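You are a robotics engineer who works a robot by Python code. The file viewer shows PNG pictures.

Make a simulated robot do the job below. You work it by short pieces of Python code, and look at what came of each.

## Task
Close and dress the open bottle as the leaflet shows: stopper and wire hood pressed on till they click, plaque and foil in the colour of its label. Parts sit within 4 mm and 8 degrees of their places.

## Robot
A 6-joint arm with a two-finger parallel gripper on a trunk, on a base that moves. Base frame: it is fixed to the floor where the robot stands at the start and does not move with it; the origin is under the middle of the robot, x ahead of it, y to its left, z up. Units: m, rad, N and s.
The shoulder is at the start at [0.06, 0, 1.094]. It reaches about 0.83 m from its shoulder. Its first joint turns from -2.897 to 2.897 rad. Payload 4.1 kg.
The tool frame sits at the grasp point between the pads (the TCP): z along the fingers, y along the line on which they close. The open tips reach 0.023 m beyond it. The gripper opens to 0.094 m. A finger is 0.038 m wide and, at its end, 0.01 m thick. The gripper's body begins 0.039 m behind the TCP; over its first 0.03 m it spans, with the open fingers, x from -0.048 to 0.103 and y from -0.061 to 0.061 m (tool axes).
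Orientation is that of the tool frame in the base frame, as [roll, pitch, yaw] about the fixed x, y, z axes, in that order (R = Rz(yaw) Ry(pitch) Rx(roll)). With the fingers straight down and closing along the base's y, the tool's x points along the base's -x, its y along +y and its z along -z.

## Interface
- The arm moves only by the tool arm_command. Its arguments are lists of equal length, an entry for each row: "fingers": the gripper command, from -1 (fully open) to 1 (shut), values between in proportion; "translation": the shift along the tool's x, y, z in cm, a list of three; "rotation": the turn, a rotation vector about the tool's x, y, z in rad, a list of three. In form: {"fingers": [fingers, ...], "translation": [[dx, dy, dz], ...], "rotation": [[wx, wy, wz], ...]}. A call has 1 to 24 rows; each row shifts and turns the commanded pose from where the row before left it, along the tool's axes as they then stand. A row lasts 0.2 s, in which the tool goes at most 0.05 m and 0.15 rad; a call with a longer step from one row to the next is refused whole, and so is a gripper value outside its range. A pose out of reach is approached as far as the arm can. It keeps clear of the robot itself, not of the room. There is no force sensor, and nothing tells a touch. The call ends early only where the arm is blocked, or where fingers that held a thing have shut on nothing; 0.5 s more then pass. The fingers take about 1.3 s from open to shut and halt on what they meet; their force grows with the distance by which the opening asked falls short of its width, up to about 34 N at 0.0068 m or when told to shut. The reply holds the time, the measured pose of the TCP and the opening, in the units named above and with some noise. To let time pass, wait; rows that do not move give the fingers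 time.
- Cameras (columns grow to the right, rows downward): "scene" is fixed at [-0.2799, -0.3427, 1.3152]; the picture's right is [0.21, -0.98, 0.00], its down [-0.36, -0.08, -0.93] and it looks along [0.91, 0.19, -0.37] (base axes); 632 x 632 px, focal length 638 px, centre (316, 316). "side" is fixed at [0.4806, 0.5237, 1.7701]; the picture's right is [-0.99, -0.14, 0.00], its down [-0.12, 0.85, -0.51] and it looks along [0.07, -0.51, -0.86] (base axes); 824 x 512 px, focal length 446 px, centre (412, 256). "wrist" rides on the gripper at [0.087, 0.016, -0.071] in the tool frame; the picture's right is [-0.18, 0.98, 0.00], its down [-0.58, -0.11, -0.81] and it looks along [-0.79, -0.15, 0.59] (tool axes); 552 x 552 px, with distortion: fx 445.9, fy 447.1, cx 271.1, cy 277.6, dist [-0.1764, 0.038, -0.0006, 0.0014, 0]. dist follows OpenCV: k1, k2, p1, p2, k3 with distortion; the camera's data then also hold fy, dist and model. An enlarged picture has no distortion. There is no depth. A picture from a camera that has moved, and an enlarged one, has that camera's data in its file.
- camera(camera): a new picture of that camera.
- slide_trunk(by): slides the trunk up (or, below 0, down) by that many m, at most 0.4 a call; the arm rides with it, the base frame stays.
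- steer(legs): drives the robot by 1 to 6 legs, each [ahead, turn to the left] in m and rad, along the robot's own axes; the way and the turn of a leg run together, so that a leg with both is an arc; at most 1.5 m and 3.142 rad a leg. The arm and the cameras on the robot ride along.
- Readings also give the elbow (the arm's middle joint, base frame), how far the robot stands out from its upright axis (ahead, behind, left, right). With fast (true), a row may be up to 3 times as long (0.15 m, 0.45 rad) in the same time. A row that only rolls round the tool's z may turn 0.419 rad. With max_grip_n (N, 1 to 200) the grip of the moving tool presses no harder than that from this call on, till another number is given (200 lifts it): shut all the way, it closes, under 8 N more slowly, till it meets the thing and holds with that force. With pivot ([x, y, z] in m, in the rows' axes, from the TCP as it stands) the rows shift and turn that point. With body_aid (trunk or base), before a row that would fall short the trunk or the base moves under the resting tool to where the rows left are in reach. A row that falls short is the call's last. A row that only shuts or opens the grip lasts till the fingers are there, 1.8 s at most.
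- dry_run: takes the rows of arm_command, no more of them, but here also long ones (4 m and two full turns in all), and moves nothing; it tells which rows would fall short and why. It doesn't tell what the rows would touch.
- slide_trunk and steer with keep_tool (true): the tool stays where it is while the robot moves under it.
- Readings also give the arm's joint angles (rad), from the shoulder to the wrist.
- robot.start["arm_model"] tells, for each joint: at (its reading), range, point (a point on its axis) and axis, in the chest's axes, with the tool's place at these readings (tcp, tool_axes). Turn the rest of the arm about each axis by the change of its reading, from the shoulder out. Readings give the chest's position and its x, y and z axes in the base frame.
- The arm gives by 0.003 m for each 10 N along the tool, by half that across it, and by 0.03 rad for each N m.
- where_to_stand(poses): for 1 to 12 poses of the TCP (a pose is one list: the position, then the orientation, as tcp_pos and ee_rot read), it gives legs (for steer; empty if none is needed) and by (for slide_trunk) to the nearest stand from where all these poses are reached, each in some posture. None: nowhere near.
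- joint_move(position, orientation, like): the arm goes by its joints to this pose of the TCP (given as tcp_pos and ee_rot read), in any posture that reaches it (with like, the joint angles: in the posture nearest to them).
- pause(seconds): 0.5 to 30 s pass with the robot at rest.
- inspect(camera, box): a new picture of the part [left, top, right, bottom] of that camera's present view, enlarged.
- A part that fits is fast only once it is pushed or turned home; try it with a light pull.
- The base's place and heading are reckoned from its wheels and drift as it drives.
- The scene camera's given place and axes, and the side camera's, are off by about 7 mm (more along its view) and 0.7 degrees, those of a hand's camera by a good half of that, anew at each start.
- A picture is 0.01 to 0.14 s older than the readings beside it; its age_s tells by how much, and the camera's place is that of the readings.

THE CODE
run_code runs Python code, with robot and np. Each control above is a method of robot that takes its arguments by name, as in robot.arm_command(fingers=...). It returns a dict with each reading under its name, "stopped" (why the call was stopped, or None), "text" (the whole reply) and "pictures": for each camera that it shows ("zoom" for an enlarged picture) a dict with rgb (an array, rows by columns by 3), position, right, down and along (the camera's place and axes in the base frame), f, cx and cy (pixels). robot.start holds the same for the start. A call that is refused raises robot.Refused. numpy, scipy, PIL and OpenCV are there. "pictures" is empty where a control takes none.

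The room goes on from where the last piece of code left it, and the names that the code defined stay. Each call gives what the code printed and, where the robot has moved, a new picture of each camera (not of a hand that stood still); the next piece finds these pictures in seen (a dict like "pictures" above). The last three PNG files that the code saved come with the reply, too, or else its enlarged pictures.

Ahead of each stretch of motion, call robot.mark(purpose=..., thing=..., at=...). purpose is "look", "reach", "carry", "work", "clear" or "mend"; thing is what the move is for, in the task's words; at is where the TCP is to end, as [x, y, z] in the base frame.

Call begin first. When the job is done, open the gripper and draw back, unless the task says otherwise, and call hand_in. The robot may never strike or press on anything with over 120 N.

Request:
begin()

```text
The code runs in /workdir/runs/start0.
time: 0.0
tcp_pos: [0.2357, -0.327, 1.1591]
ee_rot: [3.141, -0.001, -3.141]
gripper_width: 0.0938
joint angles: [1.082, 0.012, 0.0, 1.869, 0.0, 1.26, -1.082]
elbow: [0.0766, -0.0362, 1.4061]
trunk travel left (down, up): [-0.524, 0.066]
robot x, y, heading: [0.0018, 0.0004, -0.0]
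stands out: [0.285, 0.255, 0.271, 0.389]
chest position: [-0.0003, -0.0005, 1.0934]
chest axes: [[1.0, 0.0, 0.0], [0.0, 1.0, 0.0], [0.0, 0.0, 1.0]]
at 0 s; pictures: scene, wrist, side
```

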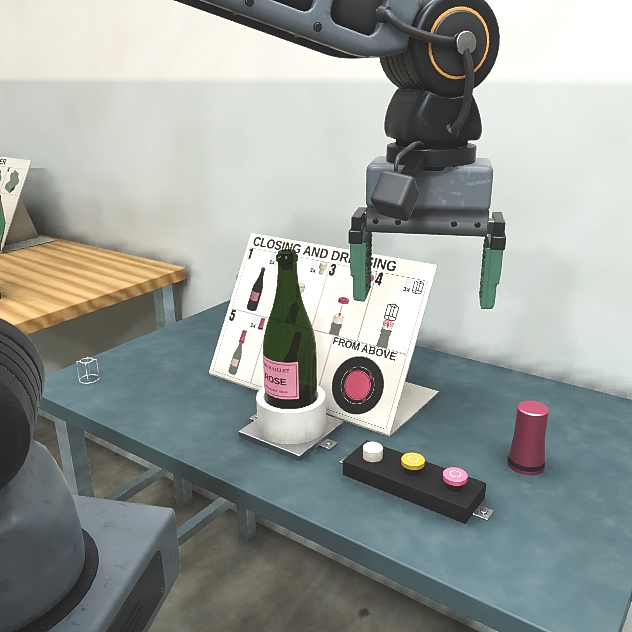

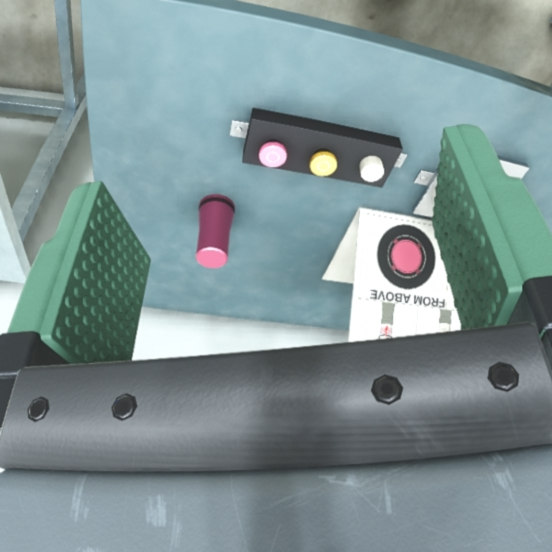

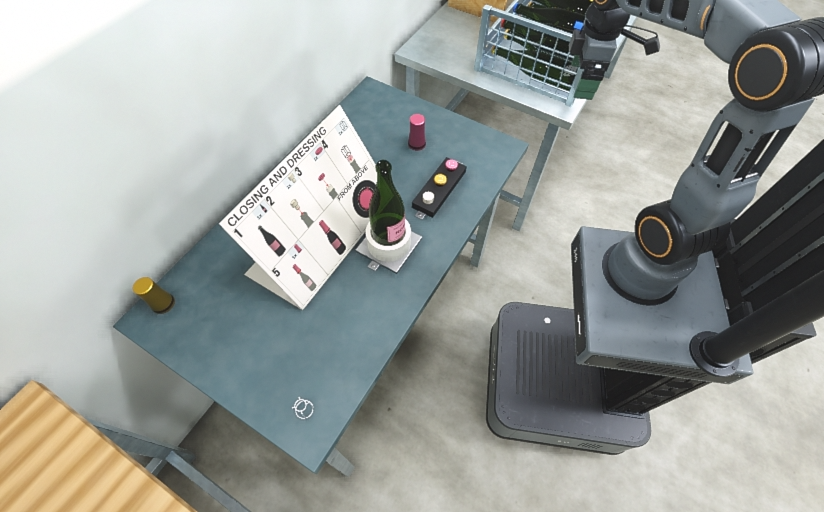

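```python
from PIL import Image
print(robot.start.keys())
print(robot.start['arm_model'])
for k,p in robot.start['pictures'].items():
    print(k,{a:b for a,b in p.items() if a!='rgb'})
def zoom(cam,box,name=None):
    r=robot.inspect(camera=cam,box=box)
    p=r['pictures']['zoom']
    if name: Image.fromarray(p['rgb']).save(name+'.png')
    return p
z1=zoom('scene',[200,215,450,465],'a')
z2=zoom('side',[210,95,430,315],'b')
z3=zoom('scene',[335,390,555,540],'c')
print({a:b for a,b in z1.items() if a!='rgb'}, z1['rgb'].shape)
```

```text
dict_keys(['stopped', 'text', 'time', 'tcp_pos', 'ee_rot', 'gripper_width', 'joint angles', 'elbow', 'trunk travel left (down, up)', 'robot x, y, heading', 'stands out', 'chest position', 'chest axes', 'pictures', 'arm_model'])
{'at': [1.08141, 0.01309, 0.0, 1.86907, 0.0, 1.25943, -1.08141], 'range': [[-2.86234, 2.86234], [-1.46608, 2.05949], [0.0, 0.0], [0.03491, 2.56563], [-2.86234, 2.86234], [-2.00713, 2.00713], [-3.00197, 3.00197]], 'point': [[0.06, 0.0, -0.1608], [0.06, 0.0, 0.0001], [0.0606, -0.0011, 0.0937], [0.079, -0.0356, 0.3117], [0.1324, -0.1359, 0.3132], [0.2349, -0.3284, 0.243], [0.2349, -0.3284, 0.173]], 'axis': [[0.0, 0.0, -1.0], [0.8826, 0.4701, 0.0], [0.0, 0.0, 0.0], [0.8826, 0.4701, 0.0], [0.4475, -0.8402, -0.3063], [0.8826, 0.4701, -0.0001], [-0.0001, -0.0001, -1.0]], 'slides': [False, False, False, False, False, False, False], 'tcp': [0.2349, -0.3284, 0.066], 'tool_axes': [[-1.0, 0.0, 0.0001], [0.0, 1.0, -0.0001], [-0.0001, -0.0001, -1.0]]}
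scene {'position': array([-0.2799, -0.3427,  1.3152]), 'right': array([ 0.2092, -0.9779,  0.    ]), 'down': array([-0.3579, -0.0766, -0.9306]), 'along': array([ 0.91  ,  0.1947, -0.366 ]), 'f': 638.3, 'cx': 316.0, 'cy': 316.0, 'age_s': 0.117}
wrist {'position': array([ 0.1493, -0.3122,  1.2306]), 'right': array([1.858e-01, 9.826e-01, 7.000e-04]), 'down': array([ 0.581 , -0.1104,  0.8064]), 'along': array([ 0.7924, -0.1493, -0.5914]), 'f': 445.9, 'cx': 271.1, 'cy': 277.6, 'fy': 447.1, 'dist': array([-0.1764,  0.038 , -0.0006,  0.0014,  0.    ]), 'model': 'radial', 'age_s': 0.096}
side {'position': array([0.4806, 0.5237, 1.7701]), 'right': array([-0.9902, -0.1395,  0.    ]), 'down': array([-0.1198,  0.8508, -0.5117]), 'along': array([ 0.0714, -0.5067, -0.8591]), 'f': 446.0, 'cx': 412.0, 'cy': 256.0, 'age_s': 0.107}
{'position': array([-0.2799, -0.3427,  1.3152]), 'right': array([ 0.2092, -0.9779,  0.    ]), 'down': array([-0.3579, -0.0766, -0.9306]), 'along': array([ 0.91  ,  0.1947, -0.366 ]), 'f': 1613.7, 'cx': 293.2, 'cy': 255.3, 'age_s': 0.117} (632, 632, 3)
at 0 s; pictures: a.png, b.png, c.png
```

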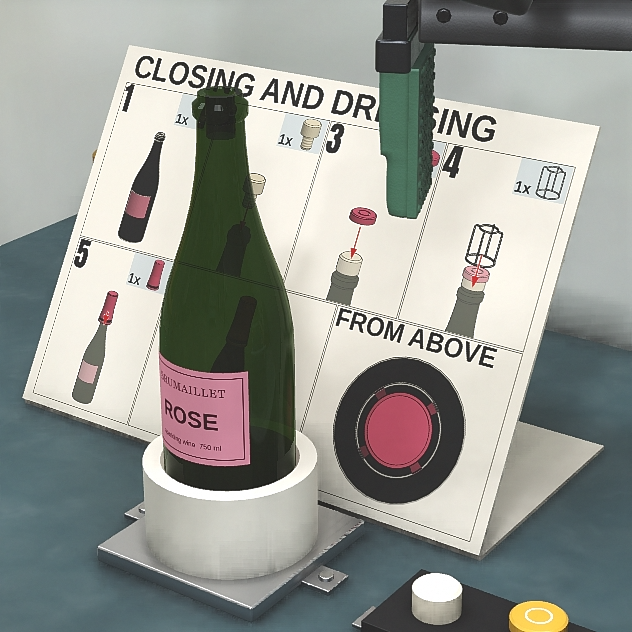

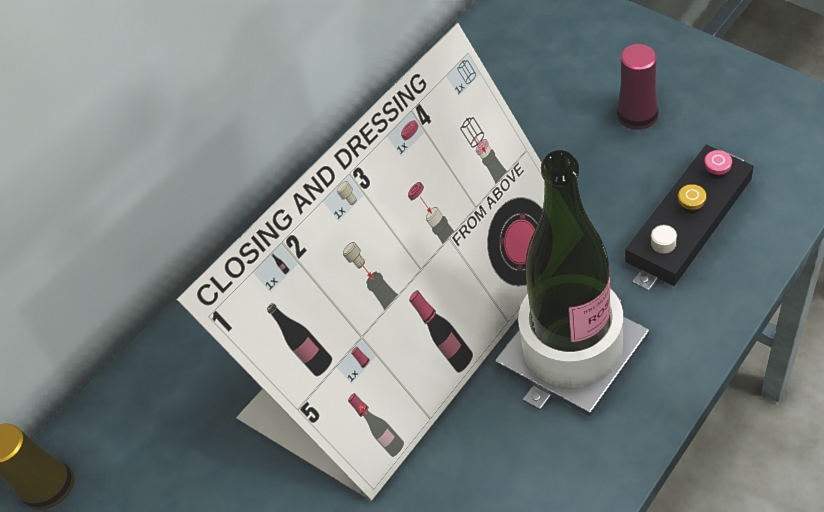

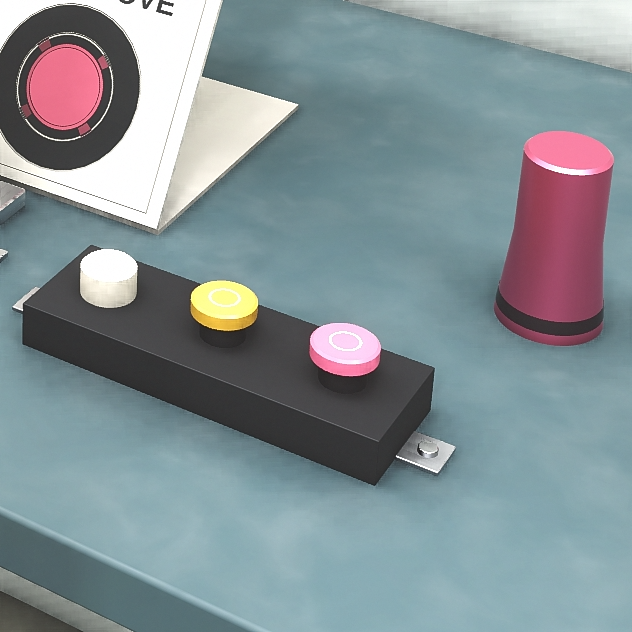

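```python
z4=zoom('scene',[320,255,425,360],'a')
z5=zoom('side',[278,110,378,230],'b')
z6=zoom('scene',[60,342,116,398],'c')
```

```text
at 0 s; pictures: a.png, b.png, c.png
```

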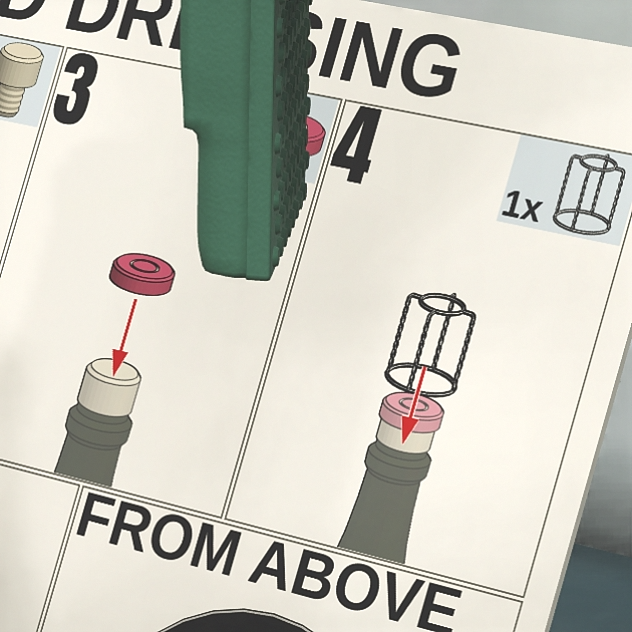

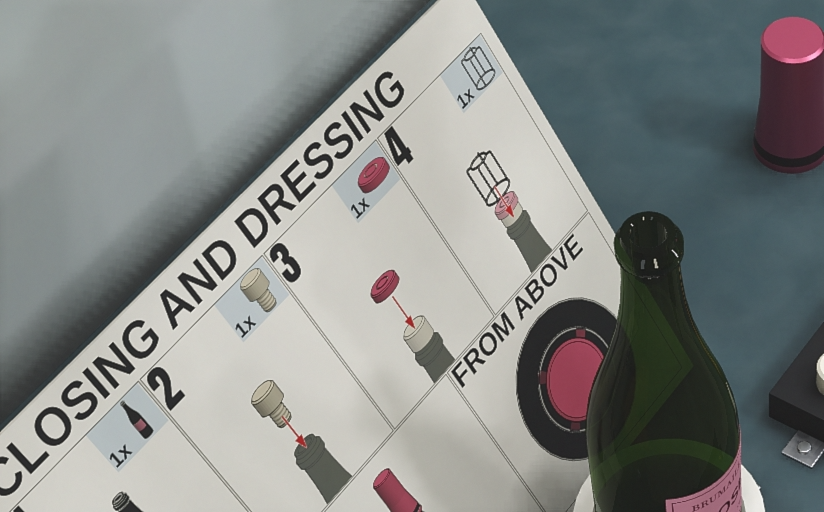

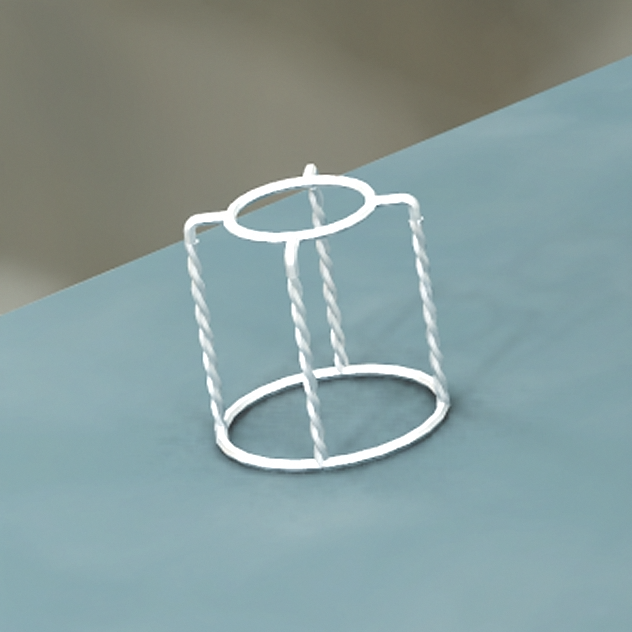

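```python
z7=zoom('side',[268,386,338,430],'a')
z8=zoom('side',[335,145,435,207],'b')
z9=zoom('scene',[250,238,325,313],'c')
```

```text
at 0 s; pictures: a.png, b.png, c.png
```

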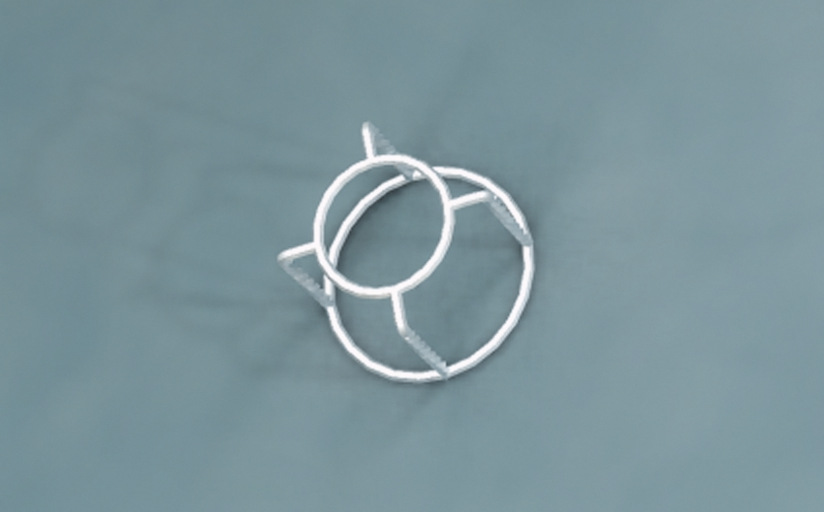

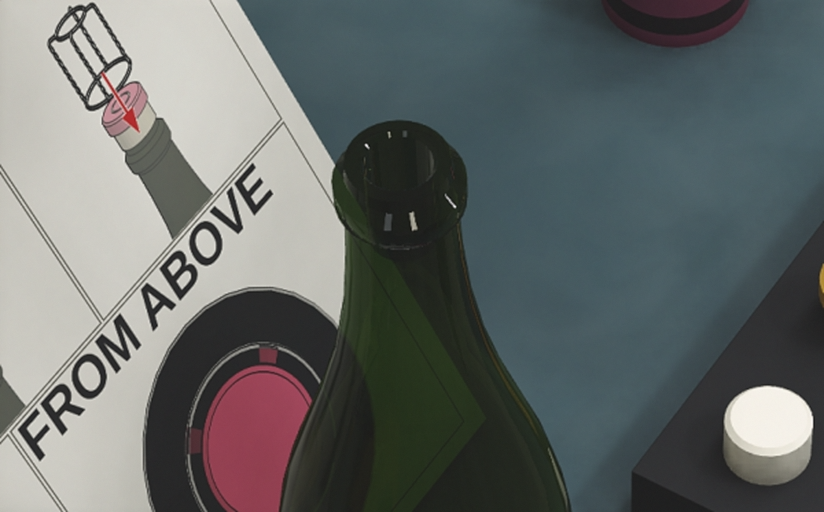

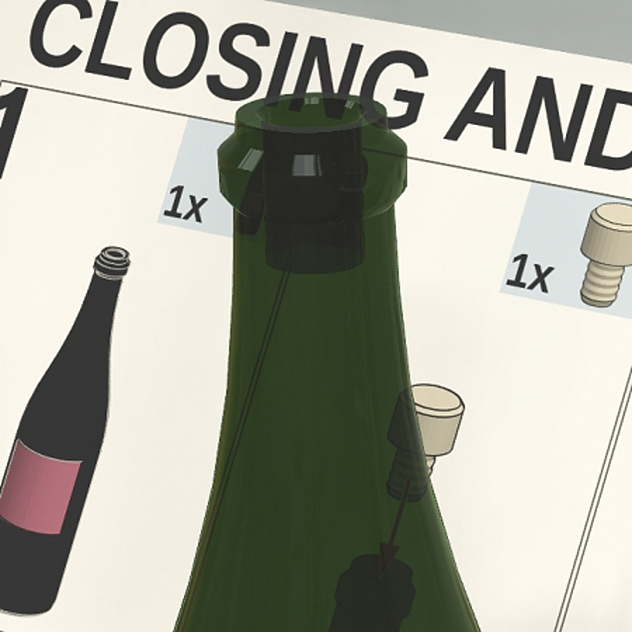

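```python
za=zoom('scene',[355,410,480,535],'a')
zb=zoom('side',[385,150,495,218],'b')
zc=zoom('wrist',[230,70,420,260],'c')
for z in (za,zb,zc): print({a:b for a,b in z.items() if a!='rgb'}, z['rgb'].shape)
```

```text
{'position': array([-0.2799, -0.3427,  1.3152]), 'right': array([ 0.2092, -0.9779,  0.    ]), 'down': array([-0.3579, -0.0766, -0.9306]), 'along': array([ 0.91  ,  0.1947, -0.366 ]), 'f': 3227.4, 'cx': -197.2, 'cy': -475.3, 'age_s': 0.117} (632, 632, 3)
{'position': array([0.4806, 0.5237, 1.7701]), 'right': array([-0.9902, -0.1395,  0.    ]), 'down': array([-0.1198,  0.8508, -0.5117]), 'along': array([ 0.0714, -0.5067, -0.8591]), 'f': 3340.6, 'cx': 202.3, 'cy': 795.3, 'age_s': 0.107} (512, 824, 3)
{'position': array([ 0.1493, -0.3122,  1.2306]), 'right': array([1.858e-01, 9.826e-01, 7.000e-04]), 'down': array([ 0.581 , -0.1104,  0.8064]), 'along': array([ 0.7924, -0.1493, -0.5914]), 'f': 1217.9, 'cx': 119.0, 'cy': 600.0, 'age_s': 0.096} (552, 552, 3)
at 0 s; pictures: a.png, b.png, c.png
```

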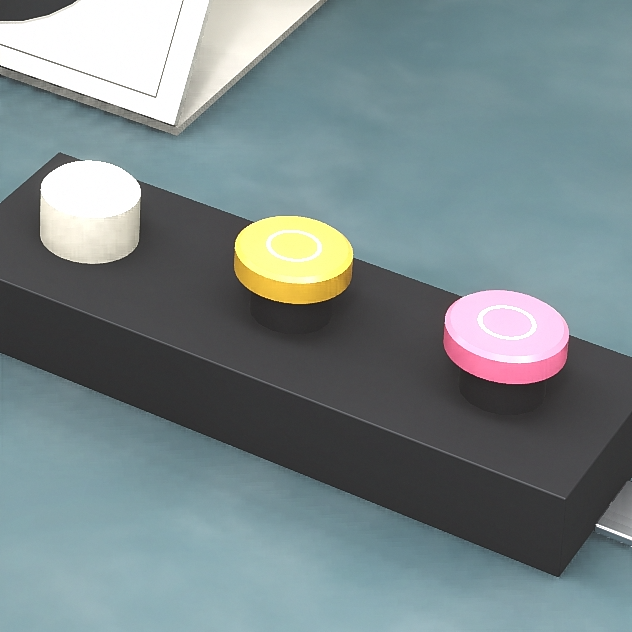

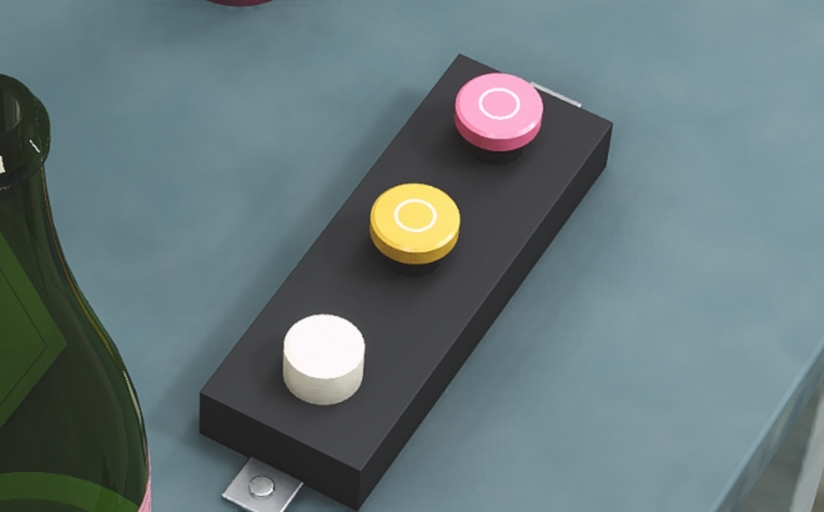

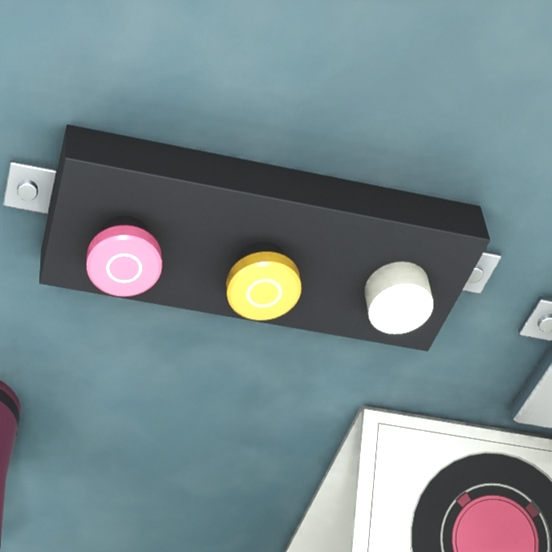

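```python
import cv2
from scipy.spatial.transform import Rotation as Rot
from scipy.optimize import least_squares
np.set_printoptions(precision=4,suppress=True)
def ray(p,uv):
    u,v=uv
    if 'dist' in p:
        K=np.array([[p['f'],0,p['cx']],[0,p['fy'],p['cy']],[0,0,1]])
        x,y=cv2.undistortPoints(np.array([[[u,v]]],float),K,np.array(p['dist'])).ravel()
    else:
        x=(u-p['cx'])/p['f']; y=(v-p['cy'])/p['f']
    d=p['along']+x*p['right']+y*p['down']
    return np.array(p['position']),d/np.linalg.norm(d)
def proj(p,X):
    d=np.atleast_2d(X)-p['position']
    x=d@p['right']/(d@p['along']); y=d@p['down']/(d@p['along'])
    if 'dist' in p:
        k1,k2,p1,p2,k3=p['dist']; r2=x*x+y*y; s=1+k1*r2+k2*r2*r2
        x,y=x*s+2*p1*x*y+p2*(r2+2*x*x), y*s+p1*(r2+2*y*y)+2*p2*x*y
    return np.stack([p['cx']+p['f']*x,p['cy']+p.get('fy',p['f'])*y],-1).squeeze()
def tri(obs):
    A=np.zeros((3,3));b=np.zeros(3);rs=[ray(*o) for o in obs]
    for o,d in rs:
        M=np.eye(3)-np.outer(d,d);A+=M;b+=M@o
    X=np.linalg.solve(A,b)
    return X,np.array([np.linalg.norm(np.cross(X-o,d)) for o,d in rs])
def onz(p,uv,z):
    o,d=ray(p,uv); return o+d*(z-o[2])/d[2]
obs={
'stop':[(za,(91,187)),(zb,(324,346)),(zc,(400,306))],
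'gold':[(za,(294,246)),(zb,(415.5,215)),(zc,(264,293))],
'pink':[(za,(507,322)),(zb,(499,103.5)),(zc,(124,268))],
'rk1':[(za,(565,498)),(zb,(613,123)),(zc,(66,157))],
'rk1b':[(za,(559,576)),(zb,(607,165)),(zc,(67,124))],
'rk2':[(za,(60,152)),(zb,(200,392)),(zc,(428,351))],
'rk3':[(z3,(435,368)),(zb,(459,54)),(zc,(40,283))],
'rk4':[(z3,(23,303)),(zb,(361,471)),(zc,(490,239))],
'mouth':[(z9,(311,112)),(z8,(399,163))],
'hoodtop':[(z6,(300,209)),(z7,(384,226))],
'hoodbot':[(z6,(333,417)),(z7,(429,274))],
'foiltop':[(z3,(569,151)),(z5,(793,37)),(robot.start['pictures']['wrist'],(211.5,258))],
}
for k,o in obs.items():
    print(k,*tri(o), tri(o[:2])[0])
zd=zoom('scene',[335,150,520,335],'a')
ze=zoom('side',[540,10,690,110],'b')
zf=zoom('wrist',[150,165,280,295],'c')
```

```text
stop [ 0.5437 -0.2549  0.7828] [0.0033 0.0031 0.0023] [ 0.5436 -0.2565  0.7814]
gold [ 0.5169 -0.3166  0.7897] [0.0043 0.0032 0.0031] [ 0.5162 -0.3184  0.7879]
pink [ 0.4909 -0.3764  0.7904] [0.0041 0.0032 0.0029] [ 0.4901 -0.3781  0.789 ]
rk1 [ 0.4458 -0.3933  0.7686] [0.0036 0.0027 0.003 ] [ 0.4448 -0.3949  0.7673]
rk1b [ 0.4457 -0.3936  0.7436] [0.0037 0.0027 0.0033] [ 0.4446 -0.3954  0.7421]
rk2 [ 0.5885 -0.2397  0.7663] [0.0044 0.0031 0.0034] [ 0.5883 -0.2418  0.7639]
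rk3 [ 0.5096 -0.4207  0.7682] [0.004  0.0033 0.0032] [ 0.5088 -0.4228  0.7667]
rk4 [ 0.5246 -0.2124  0.7663] [0.0039 0.0024 0.0032] [ 0.5241 -0.2142  0.7641]
mouth [ 0.6291 -0.1067  1.0554] [0.005 0.005] [ 0.6291 -0.1067  1.0554]
hoodtop [0.7503 0.3434 0.7681] [0.0017 0.0017] [0.7503 0.3434 0.7681]
hoodbot [0.7506 0.3433 0.7268] [0.0014 0.0014] [0.7506 0.3433 0.7268]
foiltop [ 0.6063 -0.4852  0.844 ] [0.0044 0.0055 0.0027] [ 0.6063 -0.4873  0.8433]
at 0 s; pictures: a.png, b.png, c.png
```

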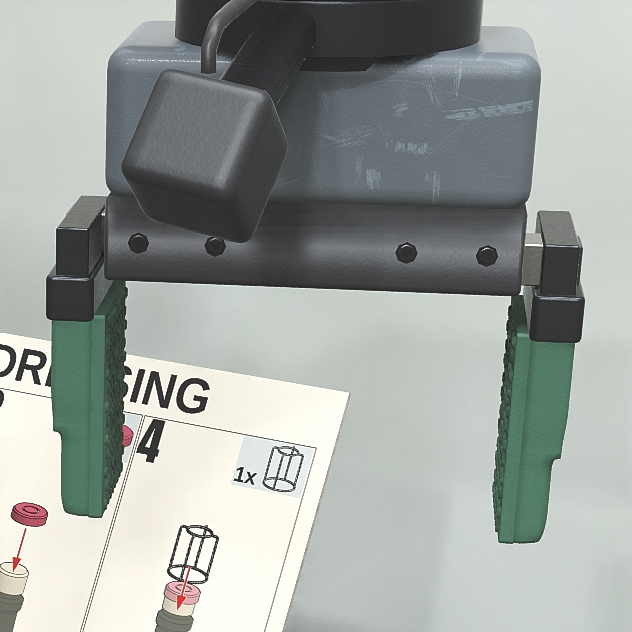

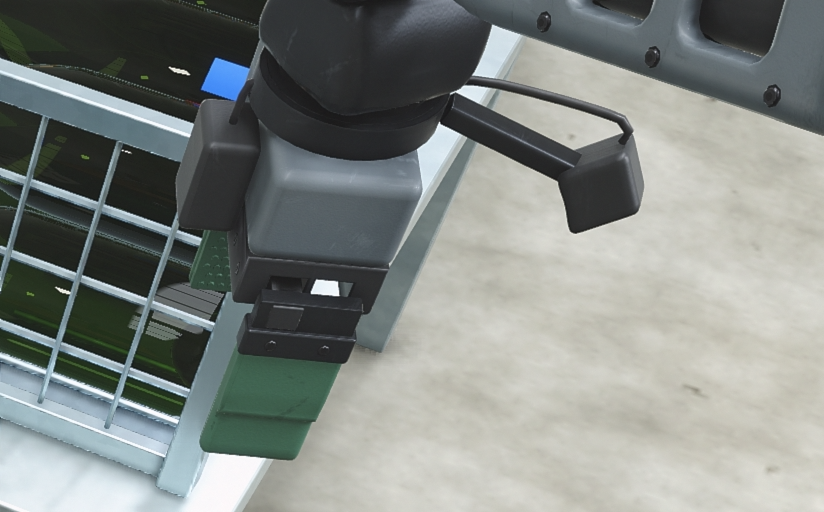

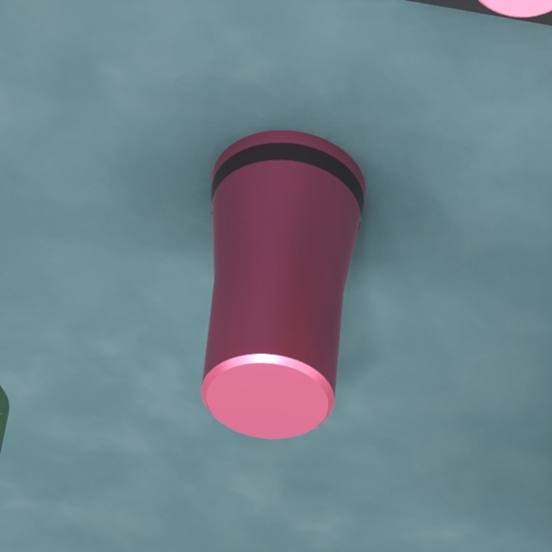

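```python
S0=robot.start['pictures']
for uv in [(315,471),(528,146),(367,76),(113,326)]:
    print('table',onz(S0['side'],uv,0.738))
for uv in [(347,478),(475,266),(517,232)]:
    print('foot',onz(S0['side'],uv,0.0))
print('chest corner',tri([(S0['scene'],(172,510)),(S0['side'],(582,228))]))
for z in (0.2,0.3):
  for uv in [(503,303),(487,420),(650,440)]:
    print('base',z,onz(S0['side'],uv,z))
print('leaflet',tri([(S0['scene'],(437,265)),(S0['side'],(341,105))]),tri([(S0['scene'],(251,233)),(S0['side'],(220,223))]))
D=[np.pi,0,np.pi]
poses=[[0.544,-0.255,0.79]+D,[0.491,-0.376,0.80]+D,[0.75,0.343,0.765]+D,[0.606,-0.485,0.83]+D,[0.629,-0.107,1.08]+D,[0.629,-0.107,1.21]+D]
print(robot.where_to_stand(poses=poses)['text'])
zg=zoom('side',[400,130,824,480],'a')
zh=zoom('scene',[0,380,330,632],'b')
zi=zoom('wrist',[340,200,470,345],'c')
```

```text
table [0.6943 0.4619 0.738 ]
table [ 0.2601 -0.5365  0.738 ]
table [ 0.828  -0.7985  0.738 ]
table [1.2677 0.2165 0.738 ]
foot [0.7286 0.4238 0.    ]
foot [ 0.3359 -0.5078  0.    ]
foot [ 0.1501 -0.7222  0.    ]
chest corner (array([ 0.1752, -0.1053,  0.9229]), array([0.0008, 0.0008]))
base 0.2 [ 0.2342 -0.2424  0.2   ]
base 0.2 [0.272  0.1979 0.2   ]
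base 0.2 [-0.2624  0.1861  0.2   ]
base 0.3 [ 0.2499 -0.1936  0.3   ]
base 0.3 [0.2852 0.2187 0.3   ]
base 0.3 [-0.2151  0.2076  0.3   ]
leaflet (array([ 0.7782, -0.3296,  1.0048]), array([0.006, 0.006])) (array([0.9512, 0.0522, 0.998 ]), array([0.0071, 0.0071]))
legs: [[0.375, 0.0]]
by: 0.0
at 0 s; pictures: scene, wrist, side, a.png, b.png, c.png
```

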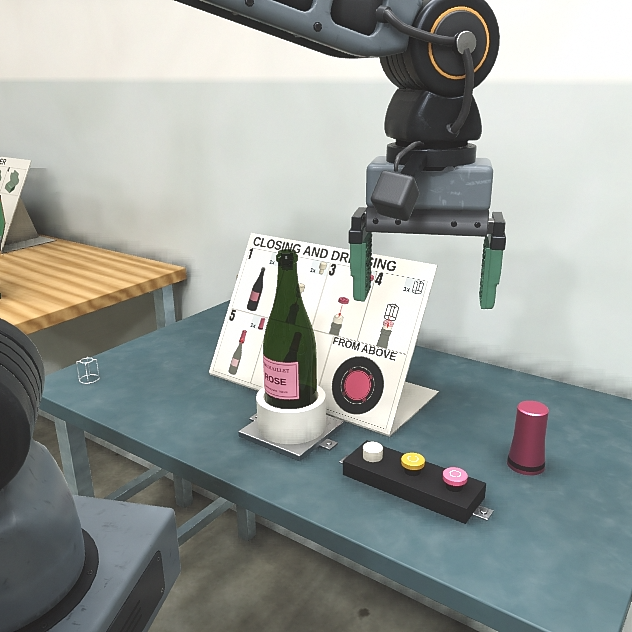

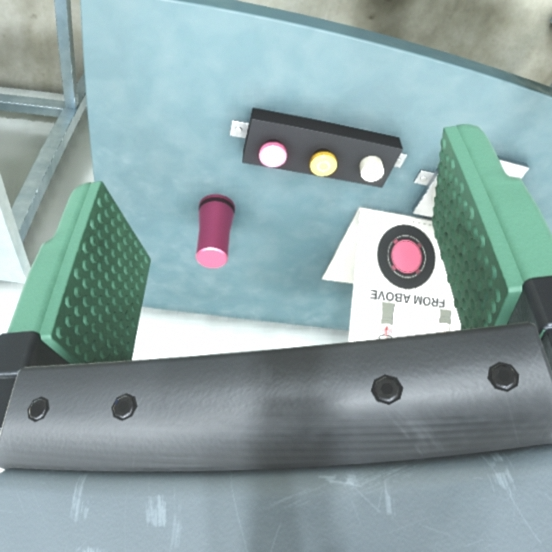

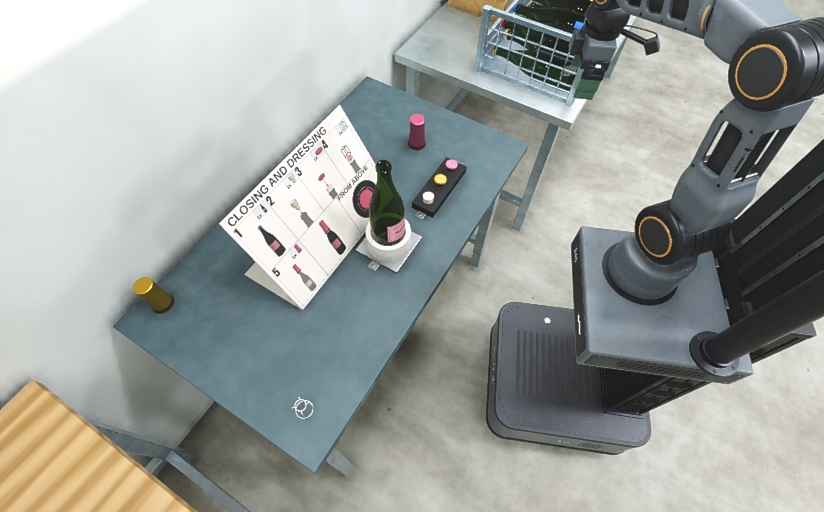

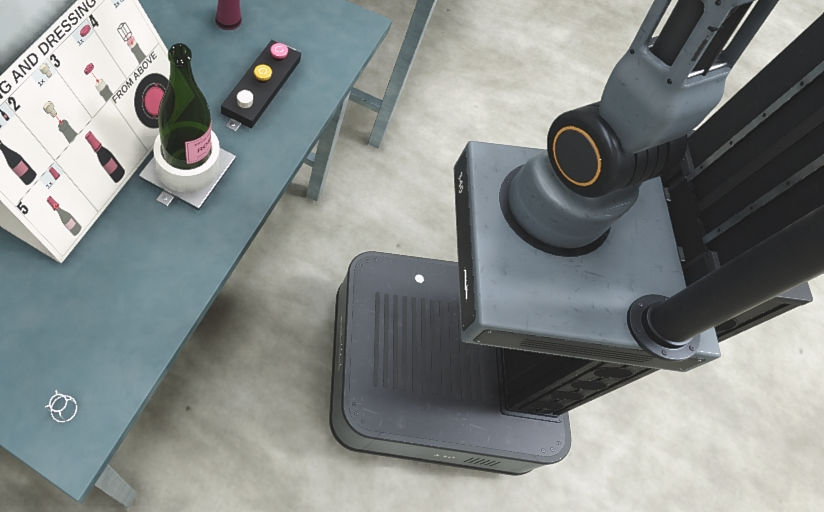

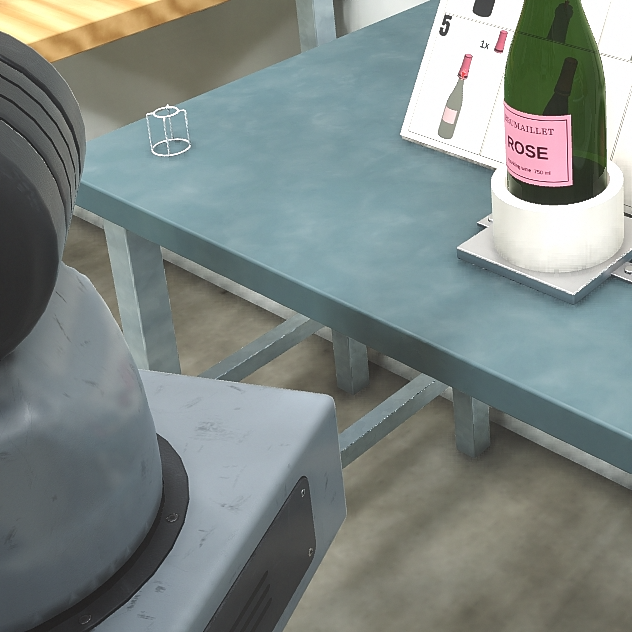

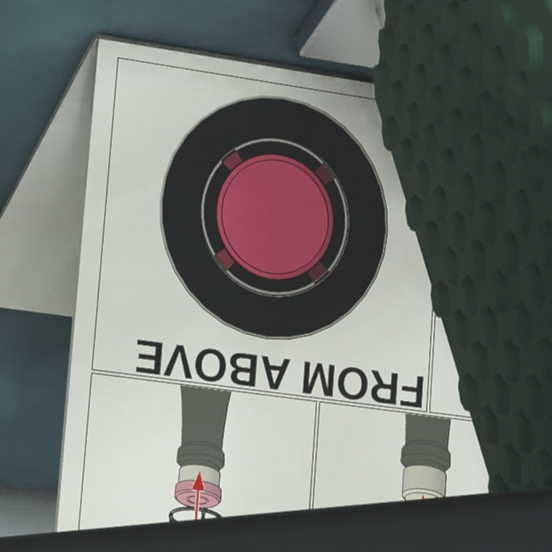

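```python
for uv in [(472,457),(352,393)]:
    print('foot',onz(zh,uv,0.0))
AM=robot.start['arm_model']
P=np.array(AM['point']); 
L1=np.linalg.norm(P[3]-P[1]); L2=np.linalg.norm(P[5]-P[3]); print(L1,L2,L1+L2)
for dx in (0.15,0.2,0.22,0.25):
    sh=np.array([0.06+dx,0,1.094])
    print(dx,[round(float(np.linalg.norm(np.array(p[:3])+[0,0,0.177]-sh)),3) for p in poses])
# sizes
def size(p,X,px): return px*((np.array(X)-p['position'])@p['along'])/p['f']
print('stopper d',size(za,[0.5437,-0.2549,0.7828],100),size(zb,[0.5437,-0.2549,0.7828],82))
print('plaque d',size(za,[0.4909,-0.3764,0.7904],124),size(zb,[0.4909,-0.3764,0.7904],88))
print('bottle lip, bead, bore',[size(z9,[0.6291,-0.1067,1.0554],a) for a in (152,189,99)])
print('hood',size(z7,[0.7506,0.3433,0.7268],212),size(z6,[0.7506,0.3433,0.7268],234)*0.94)
print('foil',size(z3,[0.6063,-0.4852,0.844],89)*.946,size(z3,[0.6063,-0.4852,0.75],109)*.946)
```

```text
foot [1.1638 0.1775 0.    ]
foot [1.2693 0.4208 0.    ]
0.31420203691255727 0.33875705158712194 0.6529590884996792
0.15 [0.439, 0.484, 0.658, 0.632, 0.462, 0.522]
0.2 [0.402, 0.457, 0.617, 0.602, 0.417, 0.483]
0.22 [0.388, 0.447, 0.601, 0.591, 0.4, 0.468]
0.25 [0.369, 0.433, 0.578, 0.575, 0.374, 0.446]
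stopper d 0.029789584805106274 0.030614660234688378
plaque d 0.03407727050876866 0.0342052085493624
bottle lip, bead, bore [np.float64(0.02736016954824317), np.float64(0.03402021081985499), np.float64(0.017820110429447852)]
hood 0.041138683544986794 0.0392860528950583
foil 0.0436697928625259 0.05541775561200784
at 0 s; pictures: none, as the robot has not moved
```

```python
import time
t=time.time()
PRE={}
PRE['sc_corner']=zoom('scene',[20,330,130,440])
PRE['sc_hood']=zoom('scene',[36,318,141,423])
PRE['sc_leafL']=zoom('scene',[190,340,300,450])
PRE['sd_cornerFL']=zoom('side',[250,395,388,481])
PRE['sd_cornerFR']=zoom('side',[400,95,538,181])
PRE['sd_plate']=zoom('side',[330,200,468,286])
PRE['sd_leaf']=zoom('side',[205,215,365,315])
rs=[robot.camera(camera='wrist') for i in range(6)]
for r in rs: print(r.get('tcp_pos'),r.get('ee_rot'),r['pictures']['wrist']['position'],r['pictures']['wrist']['along'])
print(rs[0]['text'],time.time()-t)
robot.mark(purpose='reach',thing='stopper',at=[0.544,-0.255,0.79])
r=robot.steer(legs=[[0.21,0.0]])
print(r['text'])
R1=r
Image.fromarray(PRE['sd_plate']['rgb']).save('a.png')
```

```text
None None [ 0.1493 -0.3122  1.2306] [ 0.7924 -0.1493 -0.5914]
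None None [ 0.1493 -0.3122  1.2306] [ 0.7924 -0.1493 -0.5914]
None None [ 0.1493 -0.3122  1.2306] [ 0.7924 -0.1493 -0.5914]
None None [ 0.1493 -0.3122  1.2306] [ 0.7924 -0.1493 -0.5914]
None None [ 0.1493 -0.3122  1.2306] [ 0.7924 -0.1493 -0.5914]
None None [ 0.1493 -0.3122  1.2306] [ 0.7924 -0.1493 -0.5914]
taken 8.678138256072998
time: 1.5
tcp_pos: [0.4484, -0.3278, 1.1589]
ee_rot: [-3.14, -0.005, 3.14]
gripper_width: 0.0938
joint angles: [1.08, 0.014, 0.0, 1.869, -0.002, 1.26, -1.08]
elbow: [0.2923, -0.0345, 1.4058]
trunk travel left (down, up): [-0.524, 0.066]
robot x, y, heading: [0.2112, -0.0006, -0.003]
stands out: [0.287, 0.255, 0.27, 0.389]
chest position: [0.2148, 0.0004, 1.0935]
chest axes: [[1.0, -0.0018, -0.0014], [0.0018, 1.0, 0.0], [0.0014, 0.0, 1.0]]
at 2 s; pictures: scene, wrist, side, a.png
```

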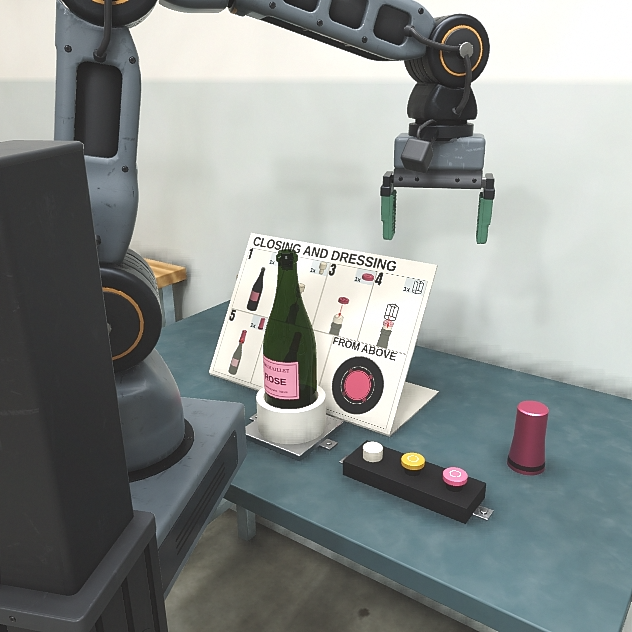

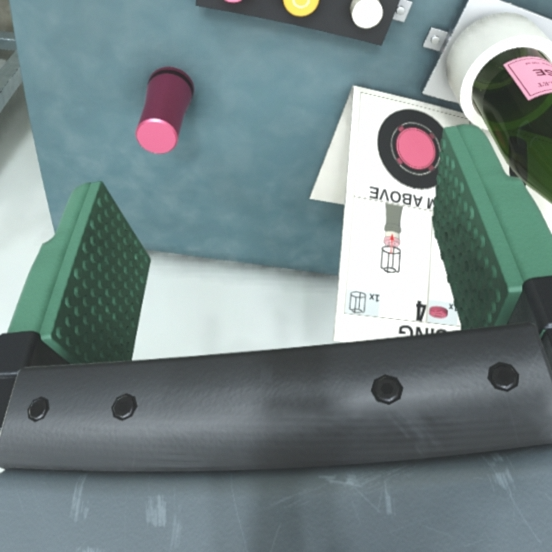

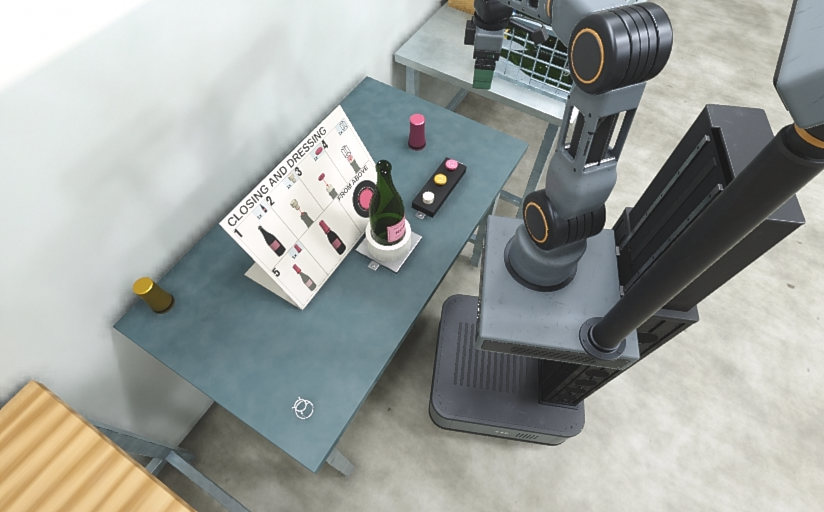

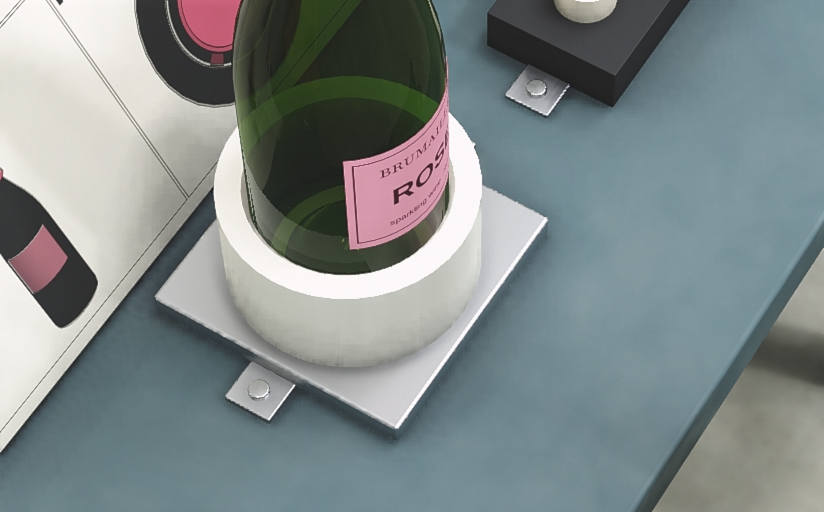

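```python
def zoomat(cam,X,w,name=None,base=None):
    p=(base or seen)[cam] if cam=='wrist' else S0[cam]
    u,v=proj(p,np.array(X,float)); H,W=p['rgb'].shape[:2]; h=w*H/W
    l=min(max(u-w/2,0),W-w); t=min(max(v-h/2,0),H-h)
    return zoom(cam,[int(round(l)),int(round(t)),int(round(l+w)),int(round(t+h))],name)
W1=seen['wrist']
print({a:b for a,b in W1.items() if a!='rgb'})
print({a:b for a,b in R1['pictures']['wrist'].items() if a!='rgb'} if R1['pictures'] else None)
g1s=zoomat('scene',[0.448,-0.328,1.18],126,'a')
g1d=zoomat('side',[0.448,-0.328,1.18],137,'b')
g1w=zoom('wrist',[280,0,480,220],'c')
```

```text
{'position': array([ 0.3635, -0.3125,  1.2309]), 'right': array([ 0.1854,  0.9827, -0.0016]), 'down': array([ 0.584 , -0.1088,  0.8044]), 'along': array([ 0.7902, -0.1501, -0.5941]), 'f': 445.9, 'cx': 271.1, 'cy': 277.6, 'fy': 447.1, 'dist': array([-0.1764,  0.038 , -0.0006,  0.0014,  0.    ]), 'model': 'radial', 'age_s': 0.102}
None
at 2 s; pictures: a.png, b.png, c.png
```

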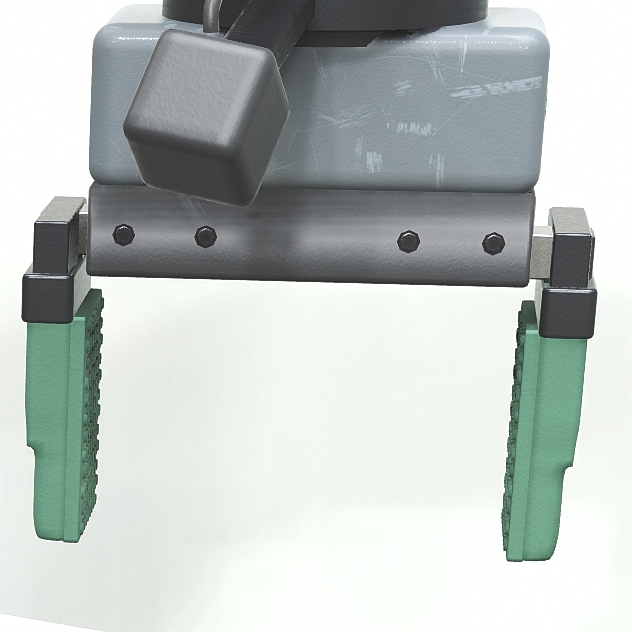

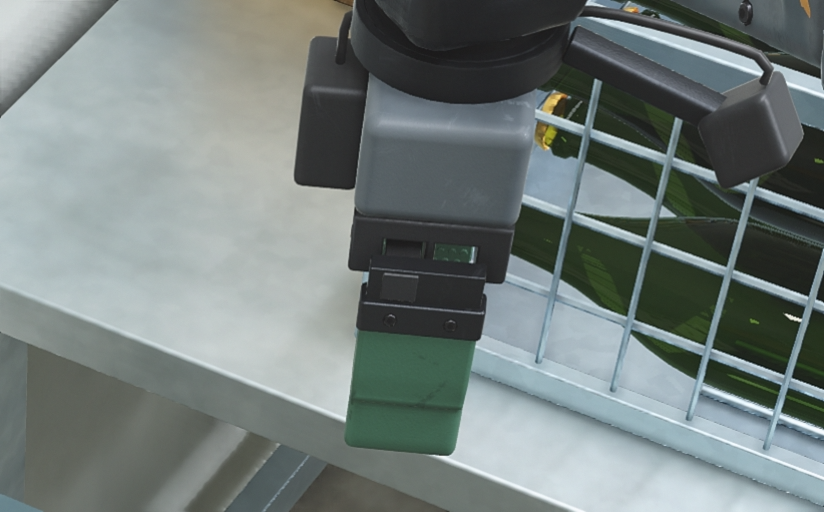

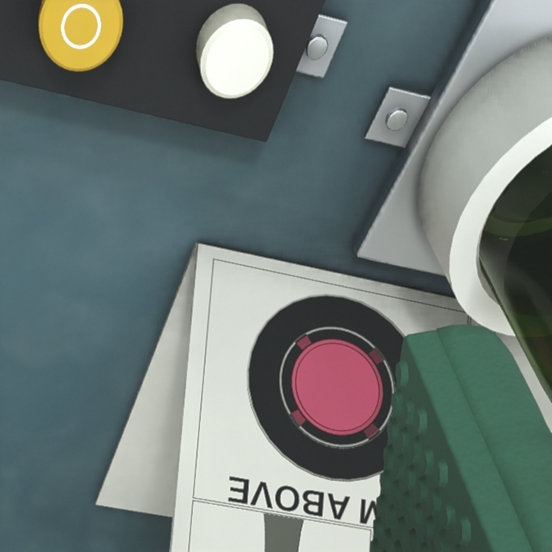

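```python
def Rdown(yaw_deg): return Rot.from_euler('z',yaw_deg,degrees=True)*Rot.from_matrix(np.diag([-1.,1,-1]))
def fcmd(w): return float(np.clip(1-2*w/0.094,-1,1))
CMD={'p':np.array([0.4495,-0.3282,1.1592]),'R':Rdown(0.0),'f':-1.0}
LOG=[]
def rows_from(ps,Rs,fs):
    p,R=CMD['p'],CMD['R']; T=[];Wr=[]
    for q,Q in zip(ps,Rs):
        T.append((R.inv().apply(q-p)*100).tolist()); Wr.append((R.inv()*Q).as_rotvec().tolist()); p,R=q,Q
    return dict(fingers=[float(f) for f in fs],translation=T,rotation=Wr)
def send(ps,Rs,fs,dry=False,**kw):
    ps=[np.array(p,float) for p in ps]
    rows=rows_from(ps,Rs,fs)
    if dry:
        print('max step',max(np.linalg.norm(t) for t in rows['translation']),max(np.linalg.norm(t) for t in rows['rotation']),len(ps))
        print(robot.dry_run(**rows)['text']); return
    r=robot.arm_command(**rows,**kw)
    CMD.update(p=ps[-1],R=Rs[-1],f=fs[-1])
    Rm=Rot.from_euler('xyz',r['ee_rot'])
    LOG.append((dict(CMD),r))
    print('t',r['time'],'stopped',r['stopped'],'tcp',r['tcp_pos'],'err mm',(np.array(r['tcp_pos'])-CMD['p'])*1000,'rot err mrad',(Rm*CMD['R'].inv()).as_rotvec()*1000,'w',r['gripper_width'])
    return r
def ease(n):
    v=np.minimum(np.minimum(np.arange(n)+0.6,n-np.arange(n)-0.5),2.5); return np.cumsum(v)/v.sum()
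def path(wps,R=None,f=None,n=None,rad=0.04,vmax=0.042,rspan=(0,1),fspan=(0,1),start=None):
    st=start or CMD
    pts=[np.array(st['p'])]+[np.array(w,float) for w in wps]
    dense=[pts[0]]
    for i in range(1,len(pts)-1):
        a,b,c=pts[i-1],pts[i],pts[i+1]; rr=rad[i-1] if np.ndim(rad) else rad
        la,lc=np.linalg.norm(a-b),np.linalg.norm(c-b)
        s=b+(a-b)/la*min(rr,la/2); e=b+(c-b)/lc*min(rr,lc/2)
        for t in np.linspace(0,1,12): dense.append((1-t)**2*s+2*t*(1-t)*b+t*t*e)
    dense.append(pts[-1]); dense=np.array(dense)
    sl=np.r_[0,np.cumsum(np.linalg.norm(np.diff(dense,axis=0),axis=1))]
    R=st['R'] if R is None else R; f=st['f'] if f is None else f
    rv=(st['R'].inv()*R).as_rotvec()
    if n is None:
        n=1
        while np.diff(np.r_[0,ease(n)]).max()*max(sl[-1]/vmax,np.linalg.norm(rv)/0.14/(rspan[1]-rspan[0]))>1: n+=1
    s=ease(n)
    ps=[np.array([np.interp(u*sl[-1],sl,dense[:,k]) for k in range(3)]) for u in s]
    sp=lambda u,a:np.clip((u-a[0])/(a[1]-a[0]),0,1)
    Rs=[st['R']*Rot.from_rotvec(rv*sp(u,rspan)) for u in s]
    fs=[st['f']+(f-st['f'])*sp(u,fspan) for u in s]
    return ps,Rs,fs
pl=path([[0.544,-0.255,0.93],[0.544,-0.255,0.835]],Rdown(66.5),fcmd(0.056),rad=0.08,fspan=(0,0.7))
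send(*pl,dry=True)
r=send(*pl); R2=r
print(r['text'])
```

```text
max step 4.045851623729074 0.1337147410802108 11
every row is in reach
t 4.1 stopped None tcp [0.541, -0.2578, 0.8332] err mm [-3.  -2.8 -1.8] rot err mrad [ 4.0643  4.3312 -0.0457] w 0.0575
time: 4.1
tcp_pos: [0.541, -0.2578, 0.8332]
ee_rot: [3.136, 0.002, -1.981]
gripper_width: 0.0575
joint angles: [0.763, 0.672, 0.0, 2.121, 0.002, 0.351, -1.929]
elbow: [0.4355, -0.1536, 1.3155]
joints allow a turn about the tool's z of: [4.887, -1.047]
trunk travel left (down, up): [-0.524, 0.066]
robot x, y, heading: [0.2112, -0.0006, -0.003]
stands out: [0.385, 0.255, 0.271, 0.359]
chest position: [0.2116, 0.0007, 1.0937]
chest axes: [[1.0, -0.0018, 0.0001], [0.0018, 1.0, 0.0], [-0.0001, 0.0, 1.0]]
at 4 s; pictures: scene, wrist, side
```

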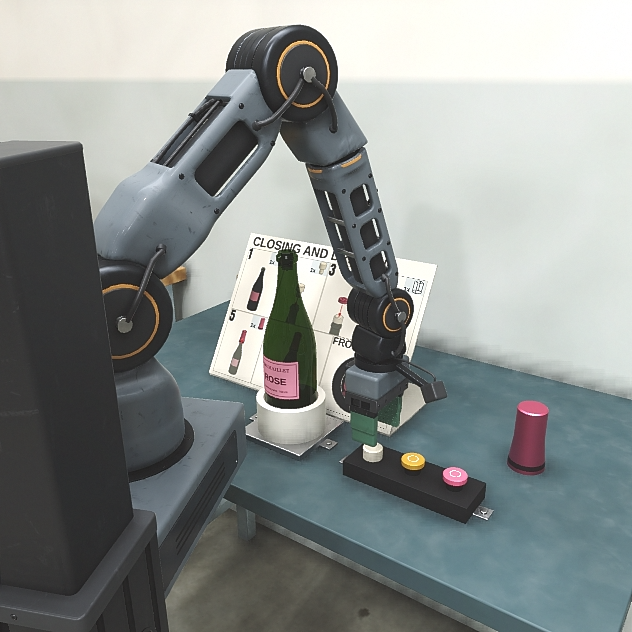

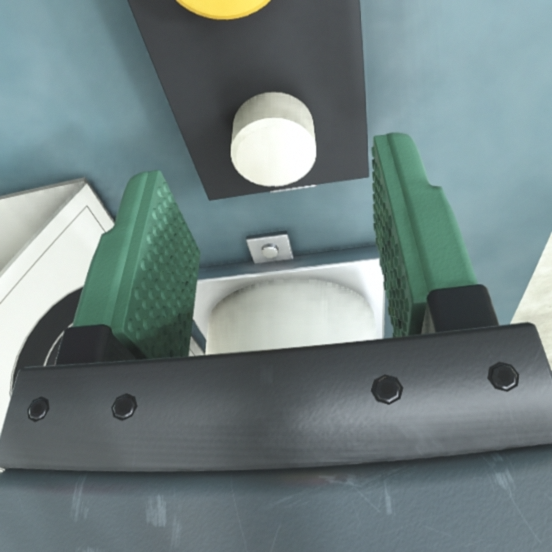

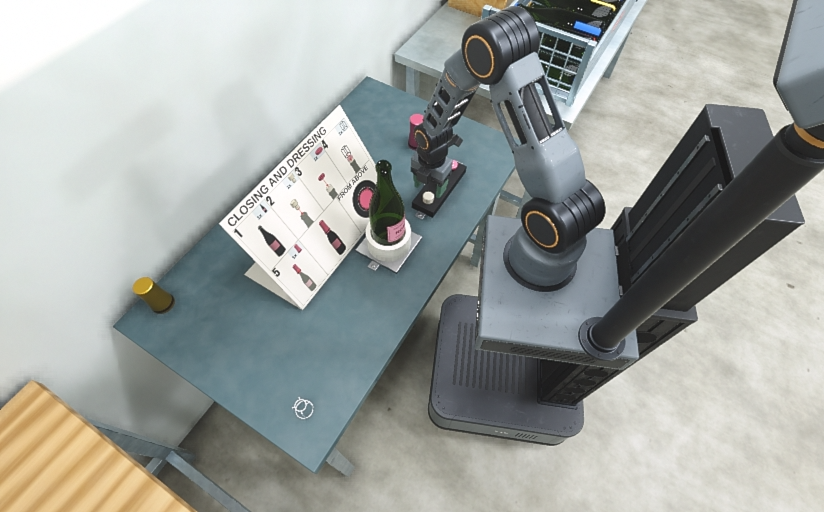

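```python
W2=seen['wrist']
for w in (W2,R2['pictures'].get('wrist',{})): print({a:b for a,b in w.items() if a in('position','right','down','along')})
g2s=zoomat('scene',[0.543,-0.256,0.83],105,'a')
g2d=zoomat('side',[0.543,-0.256,0.83],110,'b')
g2w=zoom('wrist',[130,30,430,330],'c')
print({a:b for a,b in g2w.items() if a!='rgb'})
```

```text
{'position': array([ 0.493 , -0.3308,  0.9049]), 'right': array([-0.8286,  0.5598,  0.0024]), 'down': array([0.3325, 0.4888, 0.8066]), 'along': array([ 0.4503,  0.6691, -0.5912])}
{}
{'position': array([ 0.493 , -0.3308,  0.9049]), 'right': array([-0.8286,  0.5598,  0.0024]), 'down': array([0.3325, 0.4888, 0.8066]), 'along': array([ 0.4503,  0.6691, -0.5912]), 'f': 757.2, 'cx': 259.8, 'cy': 457.8, 'age_s': 0.104}
at 4 s; pictures: a.png, b.png, c.png
```

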